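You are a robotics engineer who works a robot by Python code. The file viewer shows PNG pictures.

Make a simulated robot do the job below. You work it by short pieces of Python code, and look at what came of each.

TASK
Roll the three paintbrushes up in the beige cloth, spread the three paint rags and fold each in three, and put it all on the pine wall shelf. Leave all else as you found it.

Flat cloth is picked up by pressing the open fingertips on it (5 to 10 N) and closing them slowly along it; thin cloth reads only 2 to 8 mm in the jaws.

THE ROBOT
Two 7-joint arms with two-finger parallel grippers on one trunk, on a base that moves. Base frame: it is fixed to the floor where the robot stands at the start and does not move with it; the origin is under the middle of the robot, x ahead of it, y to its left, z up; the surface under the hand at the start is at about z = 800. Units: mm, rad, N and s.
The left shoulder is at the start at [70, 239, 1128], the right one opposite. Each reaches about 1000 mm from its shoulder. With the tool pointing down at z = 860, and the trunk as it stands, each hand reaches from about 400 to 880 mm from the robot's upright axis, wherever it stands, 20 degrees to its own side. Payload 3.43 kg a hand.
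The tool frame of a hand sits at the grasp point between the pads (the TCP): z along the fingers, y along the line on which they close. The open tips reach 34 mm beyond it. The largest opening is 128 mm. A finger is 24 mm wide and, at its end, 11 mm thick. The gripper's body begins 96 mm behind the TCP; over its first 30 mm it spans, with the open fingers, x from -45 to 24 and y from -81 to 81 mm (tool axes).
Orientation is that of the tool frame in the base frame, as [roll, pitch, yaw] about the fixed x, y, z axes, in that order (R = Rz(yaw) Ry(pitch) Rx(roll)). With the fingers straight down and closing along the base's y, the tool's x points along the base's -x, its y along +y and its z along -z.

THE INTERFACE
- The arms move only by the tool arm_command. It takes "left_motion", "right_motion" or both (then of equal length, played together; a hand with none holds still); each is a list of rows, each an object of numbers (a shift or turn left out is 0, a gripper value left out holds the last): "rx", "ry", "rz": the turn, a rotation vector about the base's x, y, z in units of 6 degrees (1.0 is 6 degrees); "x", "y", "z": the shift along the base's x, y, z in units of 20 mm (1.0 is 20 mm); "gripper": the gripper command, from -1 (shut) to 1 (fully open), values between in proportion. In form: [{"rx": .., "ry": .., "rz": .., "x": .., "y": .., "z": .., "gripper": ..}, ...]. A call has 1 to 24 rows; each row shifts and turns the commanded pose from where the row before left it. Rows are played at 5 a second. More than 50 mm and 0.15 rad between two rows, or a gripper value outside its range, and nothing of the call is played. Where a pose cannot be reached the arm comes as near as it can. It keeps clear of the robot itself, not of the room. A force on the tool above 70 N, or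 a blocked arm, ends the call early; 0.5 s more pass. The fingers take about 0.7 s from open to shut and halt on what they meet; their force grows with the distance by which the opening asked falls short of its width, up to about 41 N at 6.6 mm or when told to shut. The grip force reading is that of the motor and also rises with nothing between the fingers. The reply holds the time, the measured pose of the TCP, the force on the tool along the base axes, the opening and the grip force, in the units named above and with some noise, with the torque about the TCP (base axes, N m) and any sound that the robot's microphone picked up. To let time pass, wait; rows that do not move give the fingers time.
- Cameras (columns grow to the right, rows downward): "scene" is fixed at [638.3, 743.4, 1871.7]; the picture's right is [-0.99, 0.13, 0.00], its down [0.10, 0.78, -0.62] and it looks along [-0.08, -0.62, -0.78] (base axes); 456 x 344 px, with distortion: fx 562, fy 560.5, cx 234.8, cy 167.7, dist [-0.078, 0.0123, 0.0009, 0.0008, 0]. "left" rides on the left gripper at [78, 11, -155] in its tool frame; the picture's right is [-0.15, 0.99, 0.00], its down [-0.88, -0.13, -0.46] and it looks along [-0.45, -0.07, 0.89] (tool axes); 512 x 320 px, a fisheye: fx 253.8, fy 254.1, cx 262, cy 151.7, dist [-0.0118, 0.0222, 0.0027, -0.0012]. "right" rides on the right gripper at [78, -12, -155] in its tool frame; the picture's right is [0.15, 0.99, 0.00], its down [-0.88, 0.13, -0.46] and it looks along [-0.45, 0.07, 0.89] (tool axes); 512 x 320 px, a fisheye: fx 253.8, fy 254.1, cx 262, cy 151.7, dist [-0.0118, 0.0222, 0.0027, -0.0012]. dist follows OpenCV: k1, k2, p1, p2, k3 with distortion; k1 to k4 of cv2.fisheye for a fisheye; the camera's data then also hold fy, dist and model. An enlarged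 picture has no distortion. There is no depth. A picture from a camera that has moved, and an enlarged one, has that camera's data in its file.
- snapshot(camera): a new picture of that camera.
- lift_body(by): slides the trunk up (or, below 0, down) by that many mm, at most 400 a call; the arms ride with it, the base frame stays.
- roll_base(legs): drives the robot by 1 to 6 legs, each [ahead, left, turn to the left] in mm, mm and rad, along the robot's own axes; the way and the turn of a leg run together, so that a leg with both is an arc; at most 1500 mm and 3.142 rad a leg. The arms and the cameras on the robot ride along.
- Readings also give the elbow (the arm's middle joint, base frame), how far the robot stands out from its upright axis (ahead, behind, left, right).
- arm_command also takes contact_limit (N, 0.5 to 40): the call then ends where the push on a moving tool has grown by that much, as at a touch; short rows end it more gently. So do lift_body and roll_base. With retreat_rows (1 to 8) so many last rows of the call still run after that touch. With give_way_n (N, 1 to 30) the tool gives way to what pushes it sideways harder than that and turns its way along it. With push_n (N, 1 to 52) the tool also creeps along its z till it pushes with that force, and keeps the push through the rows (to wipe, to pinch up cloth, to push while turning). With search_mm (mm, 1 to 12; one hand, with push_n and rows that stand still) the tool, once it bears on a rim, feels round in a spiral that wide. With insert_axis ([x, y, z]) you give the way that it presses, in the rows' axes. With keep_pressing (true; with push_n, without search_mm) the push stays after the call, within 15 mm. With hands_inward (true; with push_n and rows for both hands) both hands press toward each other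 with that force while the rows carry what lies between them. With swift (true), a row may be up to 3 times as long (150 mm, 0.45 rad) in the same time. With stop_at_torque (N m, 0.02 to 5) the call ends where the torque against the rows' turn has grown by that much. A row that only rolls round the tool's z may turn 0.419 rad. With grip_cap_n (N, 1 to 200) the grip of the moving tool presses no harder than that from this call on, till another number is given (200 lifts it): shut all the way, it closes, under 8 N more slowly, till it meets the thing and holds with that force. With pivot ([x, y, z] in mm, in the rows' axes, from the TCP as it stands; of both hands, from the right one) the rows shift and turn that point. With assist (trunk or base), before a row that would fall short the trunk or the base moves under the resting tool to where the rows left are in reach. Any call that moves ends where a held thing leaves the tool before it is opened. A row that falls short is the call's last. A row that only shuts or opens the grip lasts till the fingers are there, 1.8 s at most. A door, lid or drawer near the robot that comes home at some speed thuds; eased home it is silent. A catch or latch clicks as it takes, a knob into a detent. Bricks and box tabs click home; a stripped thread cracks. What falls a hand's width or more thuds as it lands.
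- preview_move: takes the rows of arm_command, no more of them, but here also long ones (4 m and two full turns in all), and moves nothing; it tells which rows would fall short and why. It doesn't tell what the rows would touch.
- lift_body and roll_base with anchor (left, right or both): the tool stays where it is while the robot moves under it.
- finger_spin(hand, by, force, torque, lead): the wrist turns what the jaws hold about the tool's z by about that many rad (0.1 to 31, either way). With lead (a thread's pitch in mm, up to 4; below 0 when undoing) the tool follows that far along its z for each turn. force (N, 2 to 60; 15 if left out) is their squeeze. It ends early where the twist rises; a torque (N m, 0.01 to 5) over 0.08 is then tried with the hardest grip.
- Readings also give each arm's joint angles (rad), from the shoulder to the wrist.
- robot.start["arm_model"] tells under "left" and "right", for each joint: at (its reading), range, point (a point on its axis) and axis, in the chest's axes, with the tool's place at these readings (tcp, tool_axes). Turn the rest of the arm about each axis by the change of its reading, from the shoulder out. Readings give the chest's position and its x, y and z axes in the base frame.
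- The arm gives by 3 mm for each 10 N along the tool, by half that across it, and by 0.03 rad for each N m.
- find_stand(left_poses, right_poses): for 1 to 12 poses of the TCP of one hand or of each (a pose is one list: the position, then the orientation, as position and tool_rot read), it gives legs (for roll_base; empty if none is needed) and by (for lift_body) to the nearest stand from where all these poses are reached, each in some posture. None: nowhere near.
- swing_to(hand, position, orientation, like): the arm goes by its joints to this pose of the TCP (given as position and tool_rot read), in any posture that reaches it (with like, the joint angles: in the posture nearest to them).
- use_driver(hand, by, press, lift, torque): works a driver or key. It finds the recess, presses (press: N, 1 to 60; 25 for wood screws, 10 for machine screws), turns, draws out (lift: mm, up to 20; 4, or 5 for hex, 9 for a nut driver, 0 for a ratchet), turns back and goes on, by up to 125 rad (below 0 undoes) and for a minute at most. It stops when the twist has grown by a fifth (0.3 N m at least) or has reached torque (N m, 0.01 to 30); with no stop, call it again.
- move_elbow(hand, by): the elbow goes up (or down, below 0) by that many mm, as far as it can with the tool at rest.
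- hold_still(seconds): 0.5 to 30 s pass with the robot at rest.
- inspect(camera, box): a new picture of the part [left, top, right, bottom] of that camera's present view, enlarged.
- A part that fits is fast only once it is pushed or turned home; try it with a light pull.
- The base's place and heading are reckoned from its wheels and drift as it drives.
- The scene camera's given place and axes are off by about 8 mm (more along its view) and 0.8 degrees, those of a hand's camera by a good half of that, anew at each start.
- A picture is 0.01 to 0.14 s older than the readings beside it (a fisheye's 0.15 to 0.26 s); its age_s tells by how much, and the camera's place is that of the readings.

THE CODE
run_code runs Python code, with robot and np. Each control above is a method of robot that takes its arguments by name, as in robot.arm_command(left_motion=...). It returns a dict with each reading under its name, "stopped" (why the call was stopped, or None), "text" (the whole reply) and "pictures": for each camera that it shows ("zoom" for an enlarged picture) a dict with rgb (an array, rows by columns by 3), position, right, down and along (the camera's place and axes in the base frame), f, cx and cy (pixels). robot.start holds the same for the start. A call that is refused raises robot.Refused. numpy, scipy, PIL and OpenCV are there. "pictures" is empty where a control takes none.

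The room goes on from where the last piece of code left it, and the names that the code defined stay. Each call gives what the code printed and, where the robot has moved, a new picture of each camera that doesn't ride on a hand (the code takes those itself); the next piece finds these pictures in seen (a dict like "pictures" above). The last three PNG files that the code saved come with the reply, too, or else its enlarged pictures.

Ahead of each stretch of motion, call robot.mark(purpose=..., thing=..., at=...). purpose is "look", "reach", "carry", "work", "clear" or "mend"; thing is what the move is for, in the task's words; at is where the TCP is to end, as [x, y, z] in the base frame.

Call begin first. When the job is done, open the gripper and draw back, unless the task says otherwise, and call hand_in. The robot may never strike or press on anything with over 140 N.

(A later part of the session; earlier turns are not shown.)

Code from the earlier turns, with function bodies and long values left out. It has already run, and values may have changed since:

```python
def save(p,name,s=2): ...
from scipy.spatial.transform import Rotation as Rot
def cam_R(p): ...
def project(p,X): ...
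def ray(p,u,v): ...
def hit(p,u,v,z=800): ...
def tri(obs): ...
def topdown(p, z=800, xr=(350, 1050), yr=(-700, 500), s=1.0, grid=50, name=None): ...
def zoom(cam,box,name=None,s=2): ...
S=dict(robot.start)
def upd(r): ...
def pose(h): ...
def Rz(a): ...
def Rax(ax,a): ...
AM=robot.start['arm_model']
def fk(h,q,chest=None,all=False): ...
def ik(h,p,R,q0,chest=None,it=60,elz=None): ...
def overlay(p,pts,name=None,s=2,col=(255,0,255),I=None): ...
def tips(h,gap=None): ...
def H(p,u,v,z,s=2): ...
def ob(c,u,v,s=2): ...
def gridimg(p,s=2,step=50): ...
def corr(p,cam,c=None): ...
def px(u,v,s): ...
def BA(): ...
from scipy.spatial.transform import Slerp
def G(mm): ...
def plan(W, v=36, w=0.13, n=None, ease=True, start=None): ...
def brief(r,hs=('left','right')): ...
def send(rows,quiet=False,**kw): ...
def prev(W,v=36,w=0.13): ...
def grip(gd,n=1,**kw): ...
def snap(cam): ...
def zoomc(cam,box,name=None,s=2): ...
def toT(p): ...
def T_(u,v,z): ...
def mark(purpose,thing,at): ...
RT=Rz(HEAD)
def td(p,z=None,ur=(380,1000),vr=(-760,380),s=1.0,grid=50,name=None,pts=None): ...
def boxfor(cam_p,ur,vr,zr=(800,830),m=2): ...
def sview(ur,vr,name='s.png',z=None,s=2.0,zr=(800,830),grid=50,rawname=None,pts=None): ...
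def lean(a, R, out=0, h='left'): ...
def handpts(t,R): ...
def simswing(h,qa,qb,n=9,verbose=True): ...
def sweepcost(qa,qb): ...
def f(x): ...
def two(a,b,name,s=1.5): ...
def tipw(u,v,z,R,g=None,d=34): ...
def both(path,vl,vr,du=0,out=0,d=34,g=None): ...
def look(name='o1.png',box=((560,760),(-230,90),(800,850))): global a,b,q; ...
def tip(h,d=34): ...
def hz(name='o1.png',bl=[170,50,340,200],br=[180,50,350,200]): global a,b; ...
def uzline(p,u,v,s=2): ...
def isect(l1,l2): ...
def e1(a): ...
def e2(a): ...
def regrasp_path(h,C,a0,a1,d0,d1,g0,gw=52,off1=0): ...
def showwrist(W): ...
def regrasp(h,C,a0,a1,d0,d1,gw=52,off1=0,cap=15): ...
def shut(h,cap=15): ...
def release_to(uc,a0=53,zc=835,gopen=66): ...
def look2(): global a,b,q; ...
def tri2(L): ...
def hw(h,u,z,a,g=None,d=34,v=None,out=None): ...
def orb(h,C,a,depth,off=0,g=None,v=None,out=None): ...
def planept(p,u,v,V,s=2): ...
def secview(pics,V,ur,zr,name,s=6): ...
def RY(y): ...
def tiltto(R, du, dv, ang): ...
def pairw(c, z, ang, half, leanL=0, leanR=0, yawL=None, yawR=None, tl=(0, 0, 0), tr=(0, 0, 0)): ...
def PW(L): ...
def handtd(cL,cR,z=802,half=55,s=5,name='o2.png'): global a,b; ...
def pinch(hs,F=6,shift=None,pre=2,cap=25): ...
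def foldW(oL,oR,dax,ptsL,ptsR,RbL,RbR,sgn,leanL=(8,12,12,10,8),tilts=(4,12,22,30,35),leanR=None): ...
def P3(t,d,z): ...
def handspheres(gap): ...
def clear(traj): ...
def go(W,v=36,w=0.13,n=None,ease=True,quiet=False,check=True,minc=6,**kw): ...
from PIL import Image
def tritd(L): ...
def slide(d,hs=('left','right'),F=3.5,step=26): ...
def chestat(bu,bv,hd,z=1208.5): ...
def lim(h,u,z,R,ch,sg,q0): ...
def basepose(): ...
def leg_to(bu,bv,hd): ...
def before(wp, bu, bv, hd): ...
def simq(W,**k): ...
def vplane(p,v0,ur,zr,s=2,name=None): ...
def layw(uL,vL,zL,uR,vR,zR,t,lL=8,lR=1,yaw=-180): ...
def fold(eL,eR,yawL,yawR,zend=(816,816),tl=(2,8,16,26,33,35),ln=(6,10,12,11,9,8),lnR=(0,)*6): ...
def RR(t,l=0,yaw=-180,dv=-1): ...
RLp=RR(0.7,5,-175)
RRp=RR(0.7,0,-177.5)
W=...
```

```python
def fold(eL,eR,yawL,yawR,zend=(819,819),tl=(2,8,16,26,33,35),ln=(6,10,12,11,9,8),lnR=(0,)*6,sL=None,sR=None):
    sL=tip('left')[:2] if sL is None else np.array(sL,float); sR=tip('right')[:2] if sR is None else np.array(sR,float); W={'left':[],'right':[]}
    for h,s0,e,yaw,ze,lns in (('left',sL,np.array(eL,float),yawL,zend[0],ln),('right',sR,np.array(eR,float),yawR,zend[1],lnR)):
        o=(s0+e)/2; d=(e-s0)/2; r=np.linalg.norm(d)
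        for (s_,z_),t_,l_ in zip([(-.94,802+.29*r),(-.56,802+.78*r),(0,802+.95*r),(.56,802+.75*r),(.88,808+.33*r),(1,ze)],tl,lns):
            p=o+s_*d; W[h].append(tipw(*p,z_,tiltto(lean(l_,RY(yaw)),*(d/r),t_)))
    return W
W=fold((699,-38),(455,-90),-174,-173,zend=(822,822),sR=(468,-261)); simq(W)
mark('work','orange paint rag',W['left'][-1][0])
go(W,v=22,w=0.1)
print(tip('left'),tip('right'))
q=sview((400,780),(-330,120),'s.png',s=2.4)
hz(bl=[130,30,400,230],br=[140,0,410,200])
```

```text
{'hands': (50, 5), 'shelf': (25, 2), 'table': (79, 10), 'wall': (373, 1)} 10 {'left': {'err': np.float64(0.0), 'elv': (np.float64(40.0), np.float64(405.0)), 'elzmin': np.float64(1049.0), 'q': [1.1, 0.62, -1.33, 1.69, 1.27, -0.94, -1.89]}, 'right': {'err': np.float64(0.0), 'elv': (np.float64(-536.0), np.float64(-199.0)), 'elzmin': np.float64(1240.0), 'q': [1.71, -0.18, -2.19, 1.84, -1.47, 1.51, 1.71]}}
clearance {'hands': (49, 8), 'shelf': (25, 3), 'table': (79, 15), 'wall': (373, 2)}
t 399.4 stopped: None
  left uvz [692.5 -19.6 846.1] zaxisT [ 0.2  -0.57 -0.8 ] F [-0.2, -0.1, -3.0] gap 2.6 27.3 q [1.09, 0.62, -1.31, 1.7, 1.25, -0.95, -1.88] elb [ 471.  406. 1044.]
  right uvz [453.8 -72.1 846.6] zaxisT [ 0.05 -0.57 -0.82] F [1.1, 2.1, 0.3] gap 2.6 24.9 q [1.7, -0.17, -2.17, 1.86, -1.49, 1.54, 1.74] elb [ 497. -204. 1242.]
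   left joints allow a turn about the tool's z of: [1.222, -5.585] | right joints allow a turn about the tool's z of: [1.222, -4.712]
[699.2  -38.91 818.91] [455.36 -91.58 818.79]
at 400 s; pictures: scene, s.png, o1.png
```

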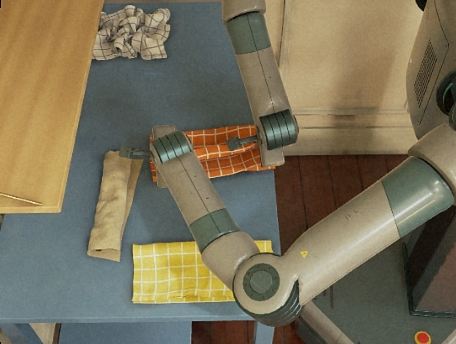

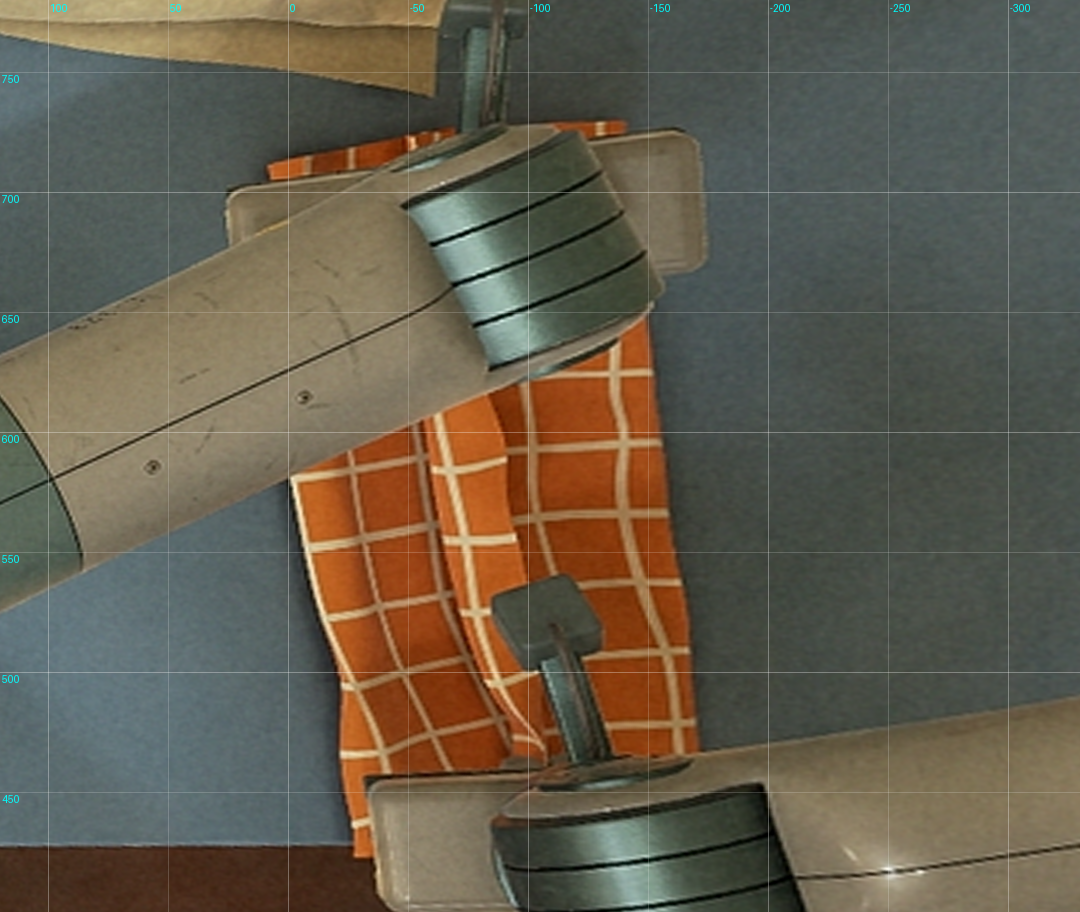

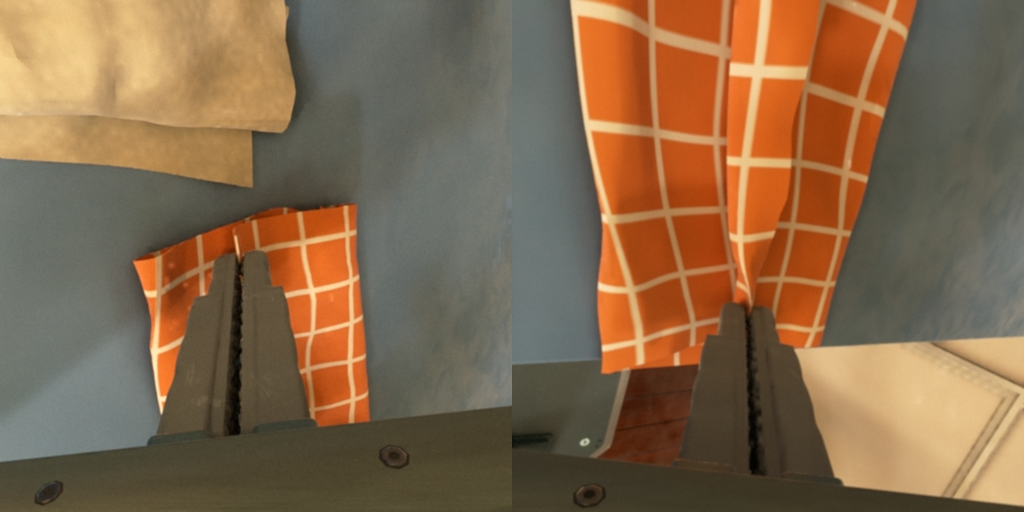

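```python
def RV(t,l=0,yaw=-180): return tiltto(lean(l,RY(yaw)),-np.sin(np.radians(yaw+180)),np.cos(np.radians(yaw+180)),t)
W={'left':[tipw(696,-22,822,RV(33,8,-174),0),tipw(695,-22,827,RV(24,8,-174),30),tipw(693,-26,823,RV(5,6,-174),42),tipw(692,-22,815,RV(0,6,-174),42),tipw(689,6,810,RV(0,6,-174),16)],
   'right':[tipw(454,-83,821,RV(33,0,-173),0),tipw(456,-83,826,RV(24,0,-173),30),tipw(464,-87,822,RV(5,0,-173),44),tipw(465,-83,814,RV(0,0,-173),44),tipw(462,-52,808,RV(0,0,-173),16)]}
simq(W)
mark('work','orange paint rag',W['left'][-1][0])
go(W,v=12,w=0.1,grip_cap_n=200)
print(tip('left'),tip('right'))
q=sview((400,780),(-230,120),'s.png',s=2.4)
hz(bl=[130,30,420,230],br=[140,0,430,200])
```

```text
{'hands': (55, 7), 'shelf': (56, 5), 'table': (75, 0), 'wall': (544, 6)} 8 {'left': {'err': np.float64(0.0), 'elv': (np.float64(297.0), np.float64(414.0)), 'elzmin': np.float64(1042.0), 'q': [1.31, 0.4, -1.52, 1.56, 1.23, -1.48, -1.77]}, 'right': {'err': np.float64(0.0), 'elv': (np.float64(-378.0), np.float64(-203.0)), 'elzmin': np.float64(1224.0), 'q': [1.64, 0.2, -2.04, 2.06, -1.73, 1.14, 1.65]}}
clearance {'hands': (55, 9), 'shelf': (56, 7), 'table': (75, 0), 'wall': (543, 9)}
t 403.7 stopped: None
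  left uvz [685.6   6.2 843.3] zaxisT [ 0.11  0.   -0.99] F [-0.8, -0.2, 0.3] gap 16.4 0.1 q [1.31, 0.41, -1.53, 1.57, 1.22, -1.48, -1.76] elb [ 527.  317. 1110.]
  right uvz [462.3 -51.8 842.6] zaxisT [-0.   -0.01 -1.  ] F [0.5, 0.8, 0.8] gap 16.1 0.1 q [1.63, 0.19, -2.03, 2.06, -1.74, 1.15, 1.66] elb [ 491. -355. 1224.]
   left joints allow a turn about the tool's z of: [1.222, -5.061] | right joints allow a turn about the tool's z of: [1.396, -4.538]
[689.32   6.26 809.5 ] [462.23 -52.   808.6 ]
at 404 s; pictures: scene, s.png, o1.png
```

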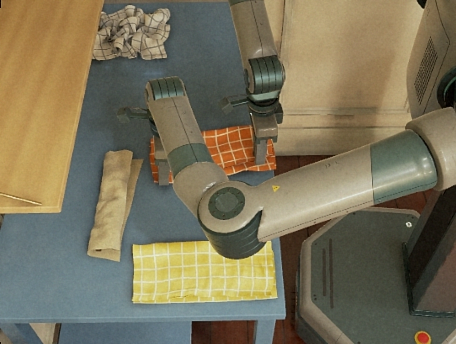

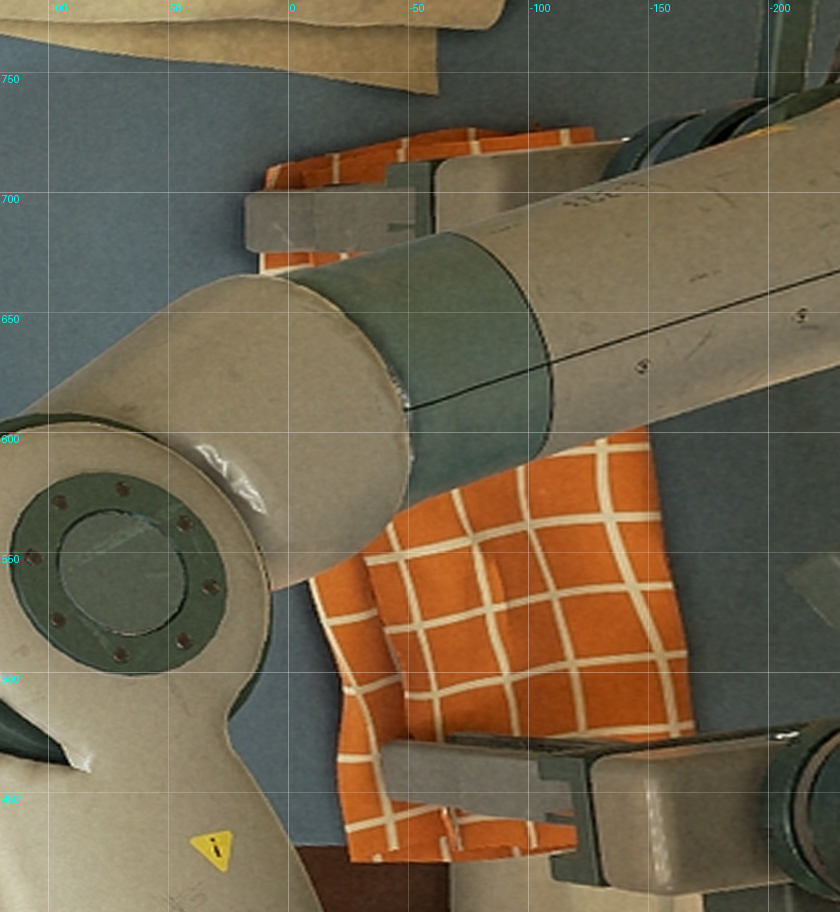

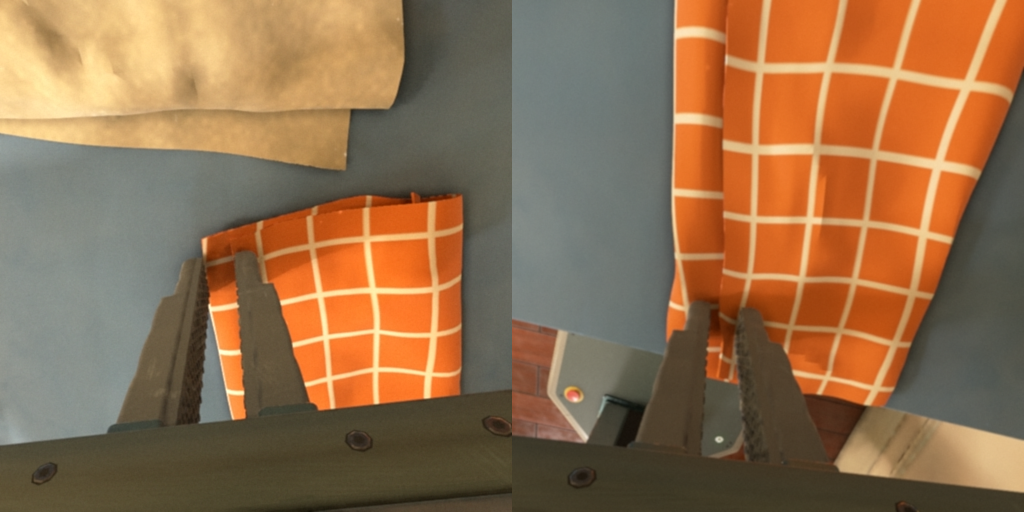

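```python
go({'left':[tipw(689.3,5,805.5,RV(0,6,-174),16)],'right':[tipw(462.2,-52,804.3,RV(0,0,-173),16)]},n=1,quiet=True)
send({h:[dict(x=0.)] for h in ('left','right')},push_n=3.5)
mark('work','orange paint rag',T_(708,153,838))
def slide(d,hs=('left','right'),F=3.5,step=26,rz=0,pre=2):
    n=int(np.ceil(max(np.linalg.norm(d[h]) for h in hs)/step))+1
    wt=np.ones(n); wt[0]=wt[-1]=.5; wt/=wt.sum()
    rows={h:[dict(x=0.)]*pre+[dict(zip('xyz',map(float,RT.apply([*d[h],0])*w_/20)),rz=float(rz*w_/6)) for w_ in wt] for h in hs}
    return send(rows,push_n=F)
slide({'left':np.array([20,148.]),'right':np.array([18,182.])},rz=-7,pre=1)
print(tip('left'),tip('right'))
hz(bl=[130,30,420,230],br=[140,0,430,200])
qw=zoomc('scene',[86,0,176,66],'o2.png',2)
td(qw,803,(680,940),(-710,-400),3.5,10,'s.png')
```

```text
t 405.0 stopped: None
  left uvz [686.1   5.7 839. ] zaxisT [ 0.1  0.  -1. ] F [-0.8, 0.8, 0.9] gap 16.4 0.0 q [1.3, 0.4, -1.53, 1.56, 1.23, -1.48, -1.77] elb [ 526.  315. 1108.]
  right uvz [462.2 -51.4 837.5] zaxisT [-0.  0. -1.] F [0.8, 0.9, 1.4] gap 16.1 0.1 q [1.62, 0.2, -2.04, 2.05, -1.75, 1.14, 1.66] elb [ 491. -356. 1219.]
   left joints allow a turn about the tool's z of: [1.222, -5.061] | right joints allow a turn about the tool's z of: [1.396, -4.712]
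t 407.7 stopped: None
  left uvz [706.6 153.9 837.9] zaxisT [ 0.1  -0.01 -1.  ] F [-1.2, -0.5, 3.6] gap 16.4 0.1 q [1.29, 0.69, -1.51, 1.62, 1.26, -1.4, -2.1] elb [ 484.  429. 1118.]
  right uvz [479.4 131.7 836.7] zaxisT [-0. -0. -1.] F [0.5, -0.2, 3.5] gap 16.1 0.2 q [1.53, -0.2, -1.92, 1.63, -1.63, 1.24, 1.74] elb [ 495. -188. 1187.]
   left joints allow a turn about the tool's z of: [0.873, -5.585] | right joints allow a turn about the tool's z of: [1.222, -4.712]
[709.9  153.47 804.07] [479.44 131.64 802.7 ]
at 408 s; pictures: scene, o1.png, o2.png, s.png
```

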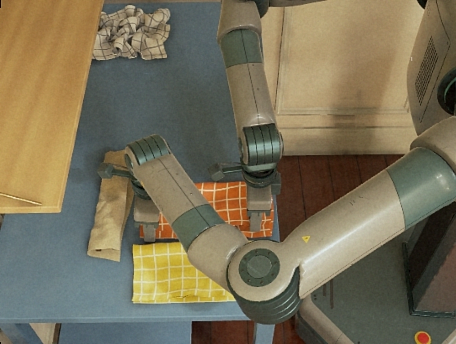

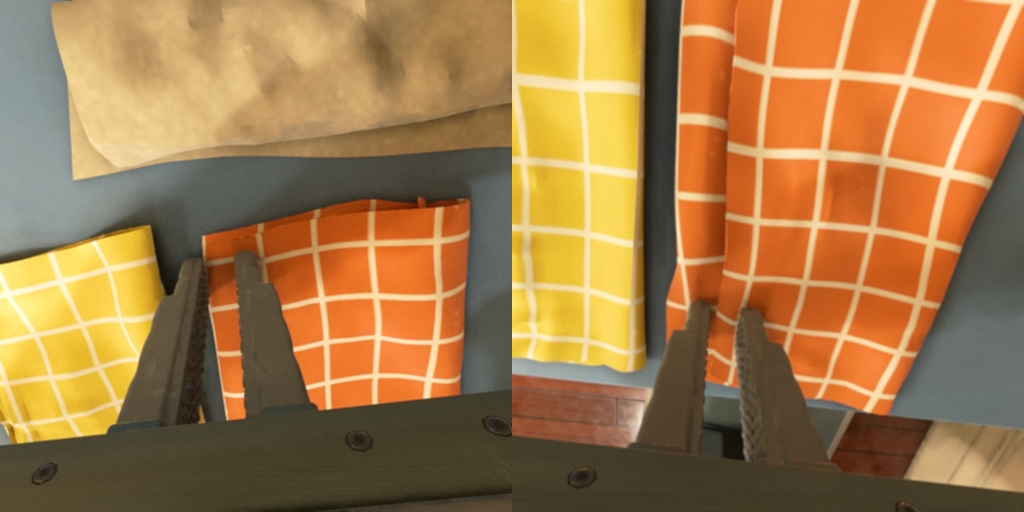

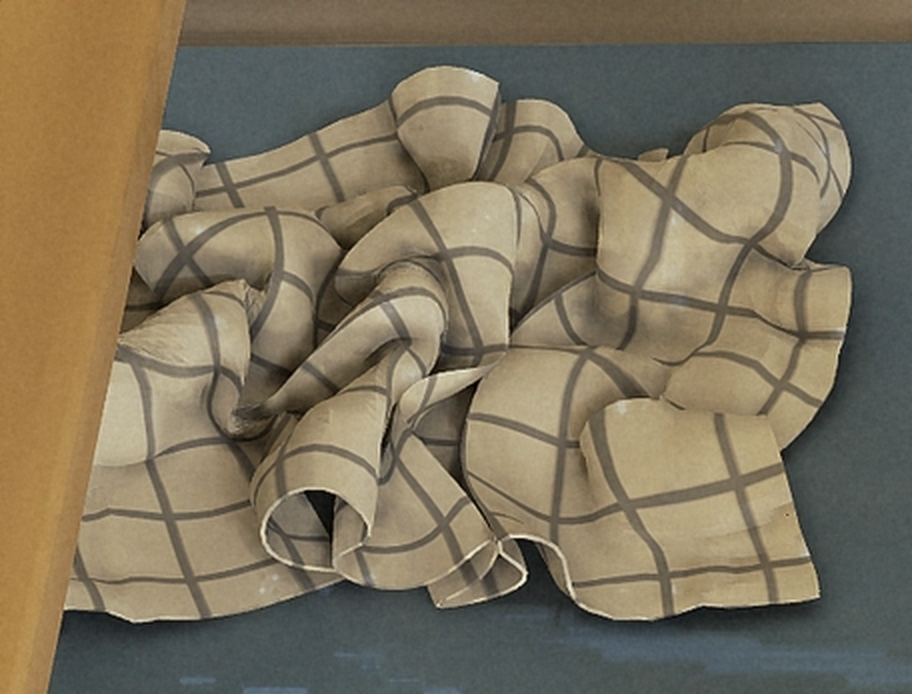

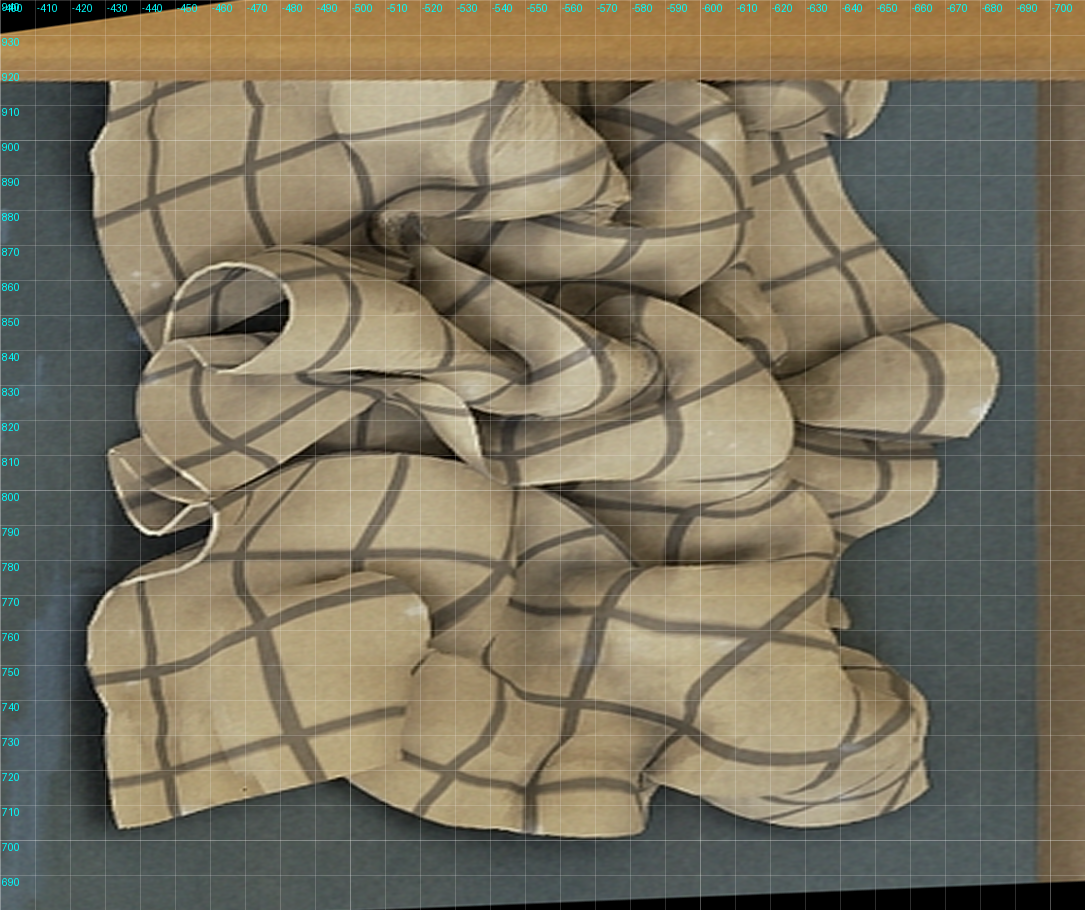

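```python
qLn=np.array([1.63,-0.19,-1.1,1.9,1.5,-1.2,1.2]); 
def path_q(h,wps,ch,q0):
    q=np.array(q0,float); out=[]
    p0,R0_=fk(h,q,ch)
    for wp in wps:
        p1,R1=wp[0],wp[1]; sl=Slerp([0,1],Rot.concatenate([R0_,R1]))
        n=int(max(np.linalg.norm(p1-p0)/30,(R1*R0_.inv()).magnitude()/.12))+1
        for t in np.linspace(0,1,n+1)[1:]:
            q,e,er,pts=ik(h,p0+t*(p1-p0),sl(t),q,ch,it=25)
        out.append((round(e,1),toT(pts[3]).round().astype(int).tolist(),np.round(q,2).tolist())); p0,R0_=p1,R1
    return out
print(np.array(AM['left']['range']).round(2).tolist()); print(np.array(AM['right']['range']).round(2).tolist())
Rw=[tipw(720,-450,803,RY(-90)),tipw(700,-250,803,RY(-90)),tipw(700,-490,803,tiltto(RY(-90),0,1,5)),tipw(705,-10,1225,tiltto(RY(0),0,-1,10)),tipw(705,-390,805,tiltto(RY(0),0,-1,12)),tipw(705,-190,815,tiltto(RY(0),0,1,33)),tipw(705,-25,803,RY(0)),tipw(705,-230,815,tiltto(RY(0),0,-1,33))]
Lw=[tipw(700,-100,880,RY(-90)),tipw(700,-50,880,RY(-90)),tipw(700,-250,803,RY(-90)),tipw(470,-10,1225,tiltto(RY(0),0,-1,10)),tipw(470,-390,805,tiltto(RY(0),0,-1,12)),tipw(470,-190,815,tiltto(RY(0),0,1,33)),tipw(470,-25,803,RY(0)),tipw(470,-230,815,tiltto(RY(0),0,-1,33))]
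for B in ((23,-17,-5.6),(30,-60,-8),(40,-100,-5)):
    ch=chestat(*B); print(B)
    for x in path_q('right',Rw,ch,S['right_joint angles']): print('  R',x)
    for x in path_q('left',Lw,ch,S['left_joint angles']): print('  L',x)
```

```text
[[-1.15, 2.97], [-0.4, 2.57], [-2.57, 2.57], [0.03, 2.51], [-2.86, 2.86], [-2.01, 2.01], [-3.0, 3.0]]
[[-1.15, 2.97], [-0.4, 2.57], [-2.57, 2.57], [0.03, 2.51], [-2.86, 2.86], [-2.01, 2.01], [-3.0, 3.0]]
(23, -17, -5.6)
  R (np.float64(0.0), [411, -524, 1189], [1.54, 0.63, -1.96, 1.09, -1.39, 1.2, -1.23])
  R (np.float64(0.0), [458, -449, 1200], [1.57, 0.42, -1.98, 1.34, -1.46, 1.17, -0.78])
  R (np.float64(0.0), [396, -543, 1199], [1.58, 0.69, -2.02, 1.17, -1.47, 1.2, -1.19])
  R (np.float64(0.0), [461, -269, 1390], [2.0, 0.0, -1.58, 0.87, -1.1, 1.71, -2.31])
  R (np.float64(0.0), [393, -542, 1160], [1.44, 0.69, -1.75, 1.18, -1.36, 1.22, -2.81])
  R (np.float64(0.0), [500, -274, 1180], [1.53, -0.0, -2.06, 1.08, -1.68, 1.61, -2.13])
  R (np.float64(0.0), [498, -279, 1157], [1.46, 0.02, -1.8, 1.09, -1.56, 1.32, -2.16])
  R (np.float64(0.0), [403, -515, 1107], [1.28, 0.61, -1.51, 1.23, -1.21, 1.14, -2.78])
  L (np.float64(0.0), [539, 196, 1122], [1.34, 0.12, -1.34, 1.23, 1.29, -1.68, -0.41])
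  L (np.float64(0.0), [537, 245, 1118], [1.33, 0.24, -1.33, 1.34, 1.31, -1.69, -0.41])
  L (np.float64(0.0), [480, 3, 1114], [1.31, -0.35, -1.4, 0.51, 1.22, -1.48, -0.62])
  L (np.float64(0.0), [503, 265, 1394], [2.0, 0.28, -1.3, 1.82, 2.12, -1.99, 1.77])
  L (np.float64(193.5), [465, -10, 1091], [1.26, -0.38, -1.6, 0.74, 1.27, -1.7, 1.5])
  L (np.float64(0.0), [487, 293, 1003], [1.04, 0.34, -1.44, 2.02, 1.01, -1.16, 1.72])
  L (np.float64(0.0), [514, 310, 1072], [1.22, 0.39, -1.58, 2.09, 1.23, -1.61, 1.79])
  L (np.float64(59.1), [466, -9, 1093], [1.27, -0.38, -1.72, 0.99, 1.37, -1.99, 1.6])
(30, -60, -8)
  R (np.float64(0.0), [419, -553, 1188], [1.54, 0.54, -1.95, 1.14, -1.42, 1.21, -1.14])
  R (np.float64(0.0), [468, -464, 1194], [1.56, 0.31, -1.96, 1.31, -1.47, 1.19, -0.72])
  R (np.float64(0.0), [405, -573, 1199], [1.58, 0.6, -2.01, 1.22, -1.49, 1.21, -1.09])
  R (np.float64(0.0), [458, -262, 1386], [2.0, -0.15, -1.55, 0.72, -1.12, 1.73, -2.32])
  R (np.float64(0.0), [403, -571, 1156], [1.44, 0.6, -1.73, 1.22, -1.4, 1.22, -2.71])
  R (np.float64(0.0), [495, -275, 1170], [1.51, -0.15, -2.05, 0.97, -1.67, 1.64, -2.15])
  R (np.float64(0.0), [493, -277, 1151], [1.44, -0.13, -1.79, 0.96, -1.56, 1.34, -2.17])
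  R (np.float64(0.0), [413, -538, 1100], [1.28, 0.51, -1.5, 1.24, -1.27, 1.12, -2.7])
  L (np.float64(0.0), [553, 203, 1117], [1.33, 0.29, -1.34, 1.41, 1.32, -1.69, -0.36])
  L (np.float64(0.0), [546, 249, 1116], [1.32, 0.4, -1.33, 1.5, 1.33, -1.7, -0.38])
  L (np.float64(0.0), [528, 41, 1093], [1.27, -0.09, -1.4, 0.92, 1.22, -1.55, -0.44])
  L (np.float64(0.0), [512, 264, 1392], [2.02, 0.42, -1.3, 1.94, 2.18, -1.99, 1.8])
  L (np.float64(75.8), [478, -72, 1113], [1.33, -0.38, -1.7, 0.96, 1.41, -1.65, 1.62])
  L (np.float64(0.0), [514, 292, 1048], [1.15, 0.5, -1.59, 2.15, 1.01, -1.03, 1.82])
  L (np.float64(0.0), [532, 304, 1119], [1.34, 0.53, -1.74, 2.21, 1.25, -1.47, 1.85])
  L (np.float64(0.0), [495, -51, 1126], [1.38, -0.32, -1.83, 1.25, 1.56, -1.89, 1.75])
(40, -100, -5)
  R (np.float64(0.0), [441, -593, 1198], [1.57, 0.6, -1.99, 1.29, -1.45, 1.18, -0.99])
  R (np.float64(0.0), [496, -488, 1201], [1.58, 0.32, -1.98, 1.39, -1.49, 1.17, -0.61])
  R (np.float64(0.0), [427, -611, 1210], [1.61, 0.65, -2.05, 1.37, -1.52, 1.19, -0.95])
  R (np.float64(0.0), [477, -285, 1389], [2.01, -0.14, -1.55, 0.77, -1.11, 1.71, -2.24])
  R (np.float64(0.0), [424, -611, 1162], [1.45, 0.66, -1.76, 1.36, -1.42, 1.18, -2.57])
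  R (np.float64(0.0), [516, -291, 1172], [1.51, -0.14, -2.05, 1.0, -1.64, 1.65, -2.07])
  R (np.float64(0.0), [514, -292, 1153], [1.45, -0.13, -1.8, 0.99, -1.55, 1.33, -2.09])
  R (np.float64(0.0), [437, -575, 1103], [1.28, 0.56, -1.53, 1.37, -1.3, 1.05, -2.58])
  L (np.float64(0.0), [547, 200, 1116], [1.32, 0.31, -1.34, 1.46, 1.32, -1.7, -0.38])
  L (np.float64(0.0), [537, 244, 1116], [1.31, 0.42, -1.33, 1.54, 1.33, -1.7, -0.41])
  L (np.float64(0.0), [535, 45, 1087], [1.26, -0.05, -1.41, 1.04, 1.22, -1.56, -0.42])
  L (np.float64(0.0), [499, 265, 1392], [2.02, 0.46, -1.29, 1.99, 2.19, -1.99, 1.75])
  L (np.float64(43.5), [491, -88, 1123], [1.36, -0.38, -1.75, 1.13, 1.46, -1.62, 1.69])
  L (np.float64(0.0), [505, 293, 1065], [1.19, 0.54, -1.66, 2.19, 1.02, -0.98, 1.8])
  L (np.float64(0.0), [521, 303, 1138], [1.4, 0.57, -1.81, 2.25, 1.25, -1.41, 1.82])
  L (np.float64(0.0), [512, -56, 1138], [1.41, -0.3, -1.88, 1.38, 1.6, -1.85, 1.8])
at 408 s; pictures: none, as the robot has not moved
```

```python
B=(40,-80,-16)
pL=tipw(680,-215,872,lean(4,RY(-90)),31); pR=tipw(672,-445,872,lean(6,RY(-90)),0)
bL=before(pL,*B); bR=before(pR,*B)
print(toT(bL[0]),toT(bR[0]),leg_to(*B))
W={'left':[tipw(710,153,830,lean(6,RY(-181)),16),tipw(706,138,872,lean(7,RY(-168)),18),tipw(690,70,880,lean(7,RY(-125)),24),bL],
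   'right':[tipw(479,131,828,RY(-180),16),tipw(482,75,872,RY(-168),14),tipw(560,-110,880,lean(4,RY(-125)),8),bR]}
simq(W)
mark('reach','white paint rag',pR[0])
go(W,minc=15)
r=upd(robot.roll_base(legs=[leg_to(*B)])); brief(r); print(S['robot x, y, heading'],S['chest position'])
print(tip('left'),tip('right'))
a=snap('left'); b=snap('right'); two(a,b,'b.png',2)
```

```text
[674.31 -34.67 905.92] [ 706.64 -262.57  905.81] [28.84289775652386, -59.1811077133843, -0.18082641707272698]
{'hands': (49, 3), 'shelf': (29, 2), 'table': (127, 0), 'wall': (385, 17)} 17 {'left': {'err': np.float64(0.0), 'elv': (np.float64(275.0), np.float64(429.0)), 'elzmin': np.float64(1106.0), 'q': [1.29, 0.3, -1.34, 1.53, 1.23, -1.69, -0.11]}, 'right': {'err': np.float64(0.0), 'elv': (np.float64(-482.0), np.float64(-186.0)), 'elzmin': np.float64(1185.0), 'q': [1.66, 0.52, -1.93, 1.47, -1.52, 1.18, -0.91]}}
clearance {'hands': (49, 3), 'shelf': (29, 2), 'table': (127, 0), 'wall': (385, 17)}
t 412.5 stopped: None
  left uvz [674.6 -34.5 904.5] zaxisT [ 0.06  0.02 -1.  ] F [-0.3, 0.8, 0.6] gap 31.2 0.0 q [1.28, 0.31, -1.33, 1.55, 1.22, -1.71, -0.11] elb [ 532.  276. 1104.]
  right uvz [ 706.7 -263.1  905.1] zaxisT [ 0.1   0.02 -1.  ] F [0.3, 1.1, 0.5] gap 0.0 31.4 q [1.66, 0.53, -1.91, 1.49, -1.54, 1.2, -0.9] elb [ 436. -485. 1236.]
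   left joints allow a turn about the tool's z of: [2.967, -3.316] | right joints allow a turn about the tool's z of: [3.84, -2.094]
t 414.4 stopped: None
  left uvz [ 677.2 -214.4  904.2] zaxisT [ 0.07  0.01 -1.  ] F [-0.5, 0.5, 0.7] gap 31.2 0.1 q [1.28, 0.3, -1.33, 1.56, 1.22, -1.71, -0.1] elb [ 593.  116. 1104.]
  right uvz [ 668.5 -444.6  905.3] zaxisT [ 0.1  0.  -1. ] F [1.0, 0.6, 0.8] gap 0.0 31.3 q [1.65, 0.52, -1.91, 1.49, -1.54, 1.2, -0.9] elb [ 363. -615. 1236.]
[38.5, -79.2, -0.396] [41.0, -84.1, 1214.3]
[ 679.53 -214.21  870.28] [ 671.86 -444.53  871.47]
at 414 s; pictures: scene, b.png
```

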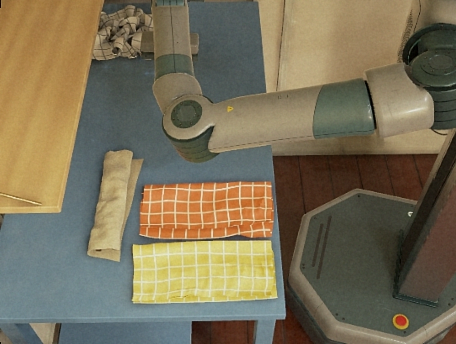

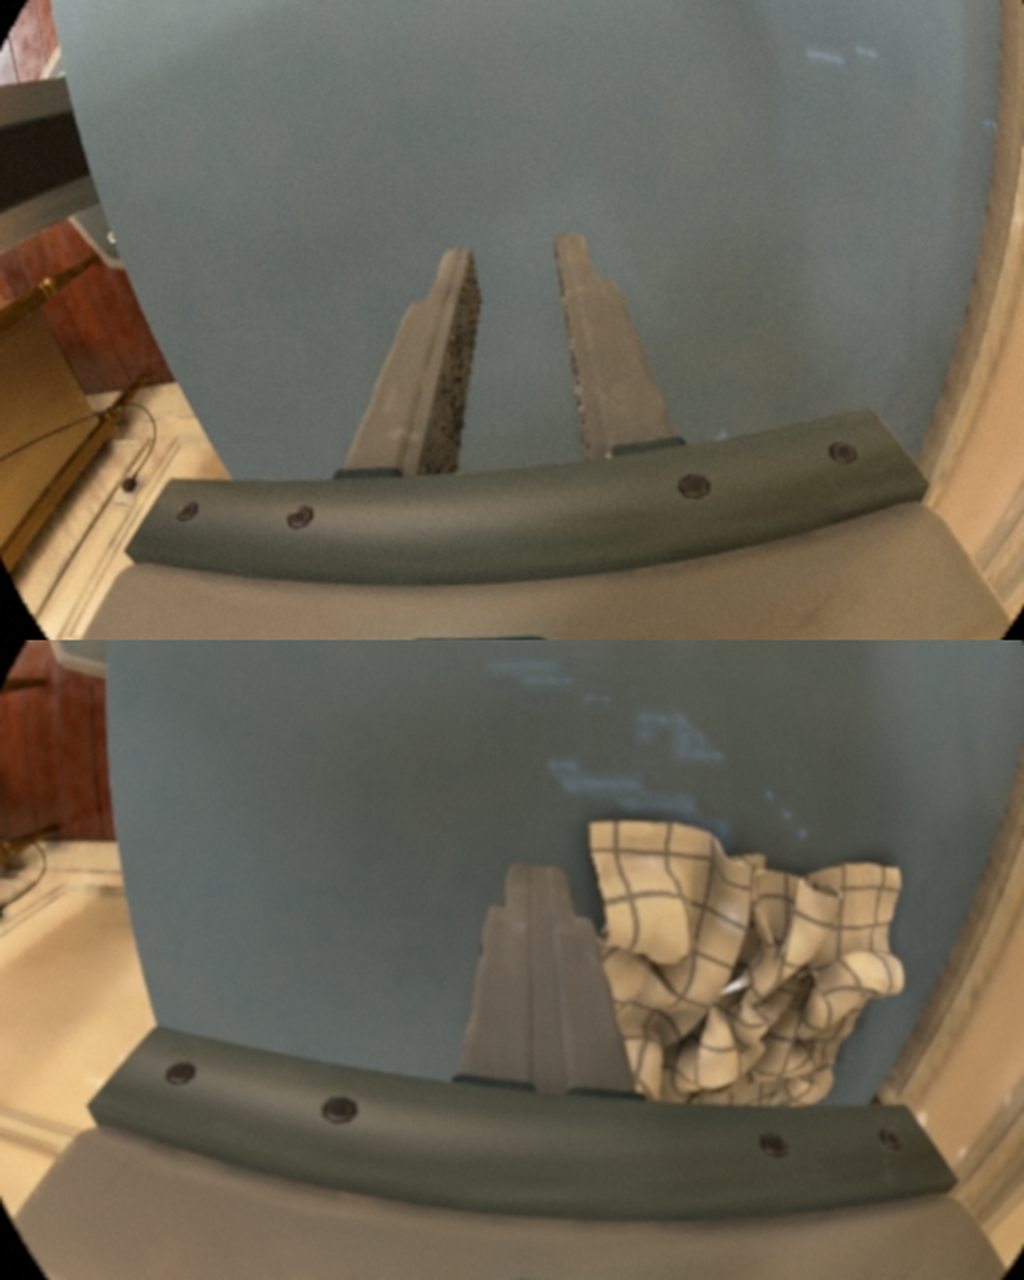

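```python
bz=zoomc('right',[270,60,470,240],'o1.png',2)
I1=td(bz,802,(680,800),(-540,-400),4,10)
q=zoomc('scene',[86,0,176,66]); I2=td(q,802,(680,800),(-540,-400),4,10)
Image.fromarray(np.hstack([np.array(I1),np.array(I2)])).save('o2.png')
q=sview((400,780),(-30,350),'s.png',s=2.4)
```

```text
at 414 s; pictures: o1.png, o2.png, s.png
```

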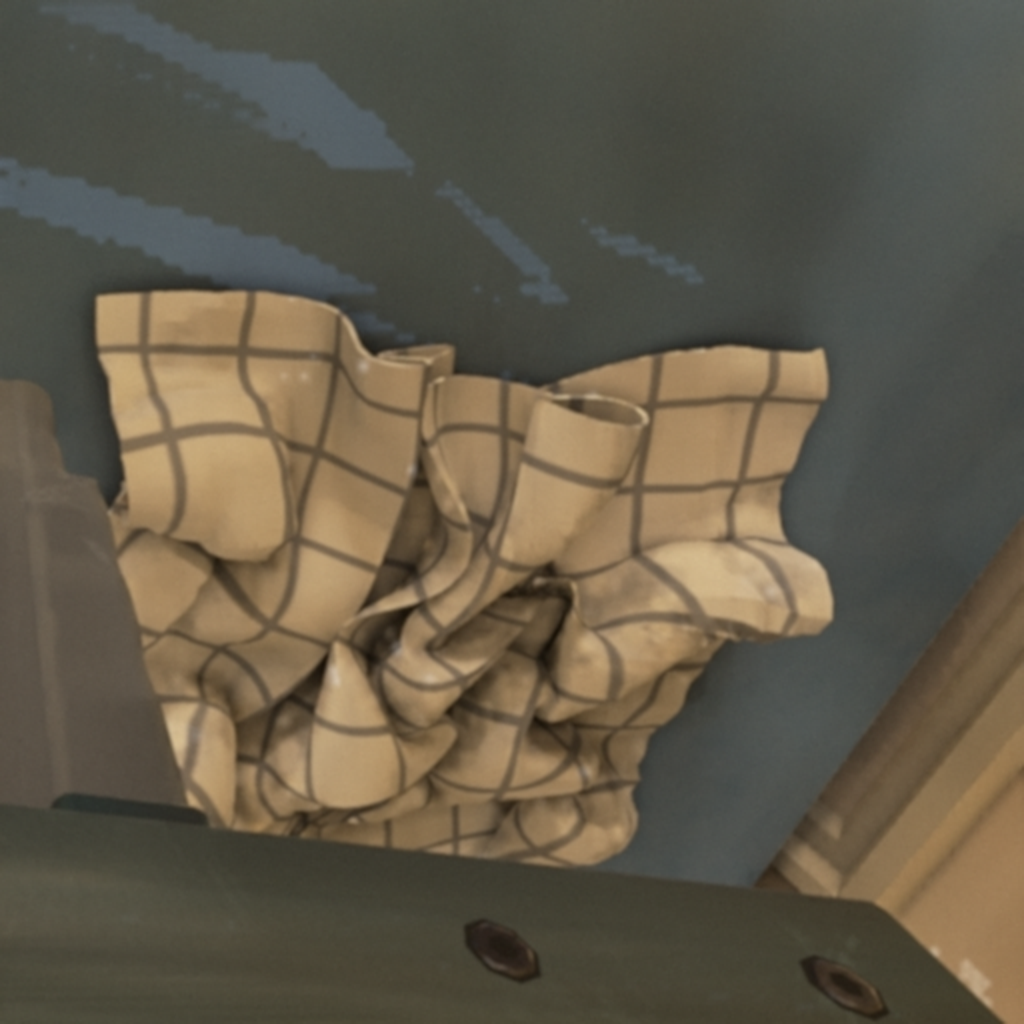

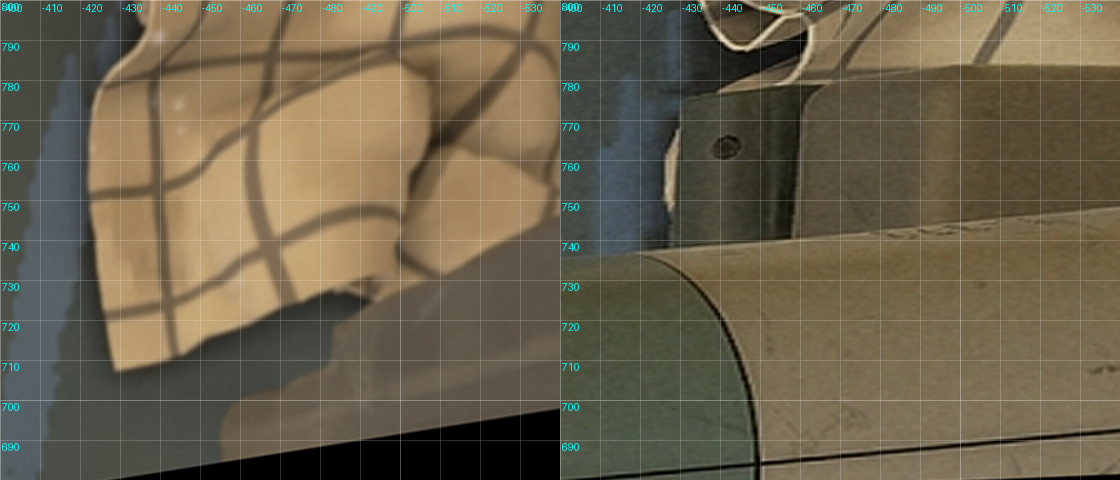

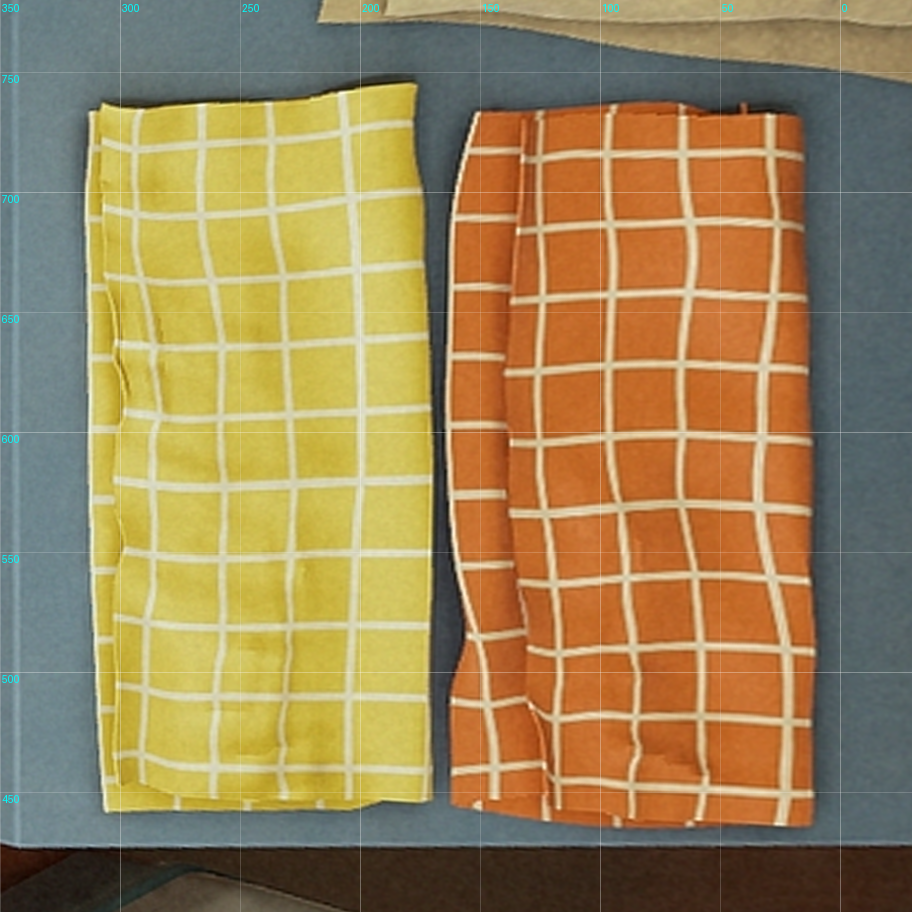

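```python
RRd=RY(-84)
W={'right':[tipw(712,-443,835,RRd,0),tipw(724,-443,815,RRd,0),tipw(724,-443,802.5,RRd,0)],
   'left':[tipw(675,-150,872,lean(3,RY(-90)),31),tipw(672,-110,870,lean(3,RY(-90)),31),tipw(672,-90,868,lean(3,RY(-90)),31)]}
mark('reach','white paint rag',W['right'][-1][0])
go(W,v=22)
send({'right':[dict(x=0.)]*2},push_n=4)
mark('work','white paint rag',T_(695,-283,836))
slide({'right':np.array([-32,160.])},hs=('right',),F=4,step=24,pre=0)
print(tip('right'))
q=sview((620,940),(-710,-200),'s.png',s=2.4)
two(snap('left'),snap('right'),'b.png',1.5)
```

```text
clearance {'hands': (78, 1), 'shelf': (44, 6), 'table': (130, 8), 'wall': (207, 0)}
t 417.2 stopped: None
  right uvz [ 723.8 -443.9  836.3] zaxisT [-0.  0. -1.] F [0.6, 0.8, 1.1] gap 0.0 31.4 q [1.51, 0.32, -1.88, 1.04, -1.45, 1.25, -1.25] elb [ 413. -545. 1178.]
  left uvz [670.3 -90.4 901.8] zaxisT [ 0.05 -0.   -1.  ] F [-0.6, 0.6, 0.6] gap 31.2 0.0 q [1.23, 0.59, -1.28, 1.81, 1.25, -1.71, -0.13] elb [ 578.  238. 1097.]
   left joints allow a turn about the tool's z of: [2.793, -3.142] | right joints allow a turn about the tool's z of: [4.363, -1.745]
t 417.8 stopped: None
  right uvz [ 724.1 -444.2  835.5] zaxisT [-0.  0. -1.] F [0.7, 0.8, 2.0] gap 0.0 31.5 q [1.5, 0.32, -1.88, 1.04, -1.45, 1.25, -1.25] elb [ 414. -545. 1177.]
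   right joints allow a turn about the tool's z of: [4.363, -1.745]
t 420.0 stopped: None
  right uvz [ 691.7 -283.8  835.2] zaxisT [-0. -0. -1.] F [0.9, -0.7, 3.7] gap 0.0 31.1 q [1.52, 0.18, -1.89, 1.26, -1.52, 1.24, -0.87] elb [ 442. -488. 1182.]
   right joints allow a turn about the tool's z of: [3.84, -2.094]
[ 691.61 -283.87  801.2 ]
at 420 s; pictures: scene, s.png, b.png
```

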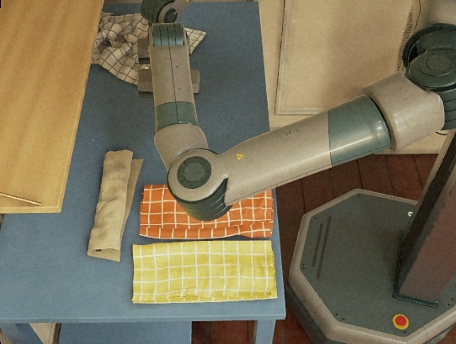

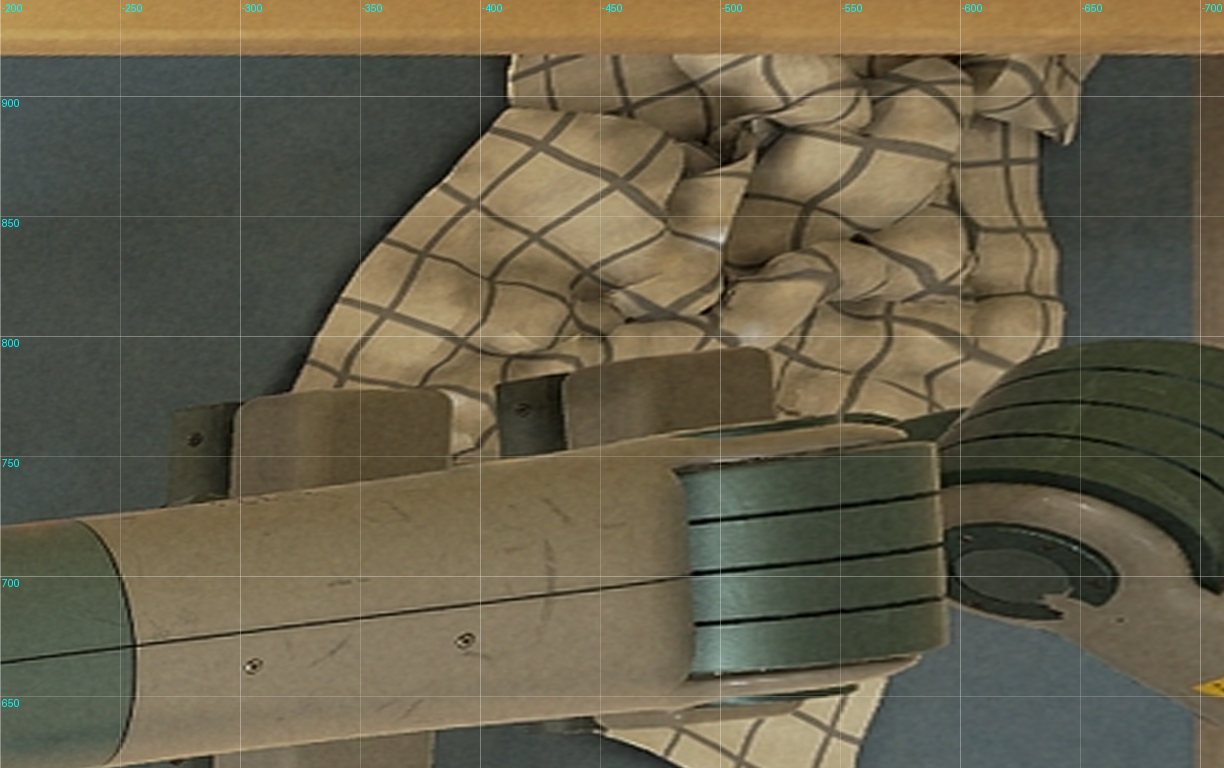

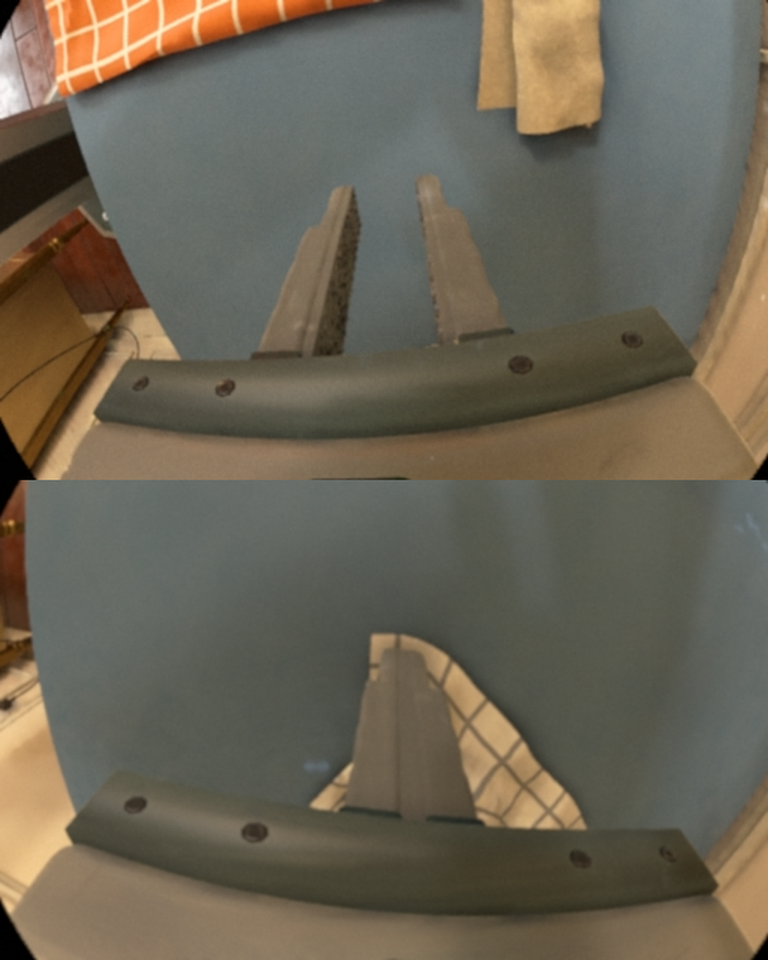

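```python
q=sview((540,720),(-620,-400),'s.png',s=5,grid=10,rawname='a.png')
bz=zoomc('right',[170,70,400,240],'o1.png',2)
td(bz,802,(620,780),(-400,-240),5,10,'o2.png');
```

```text
at 420 s; pictures: s.png, o1.png, o2.png
```

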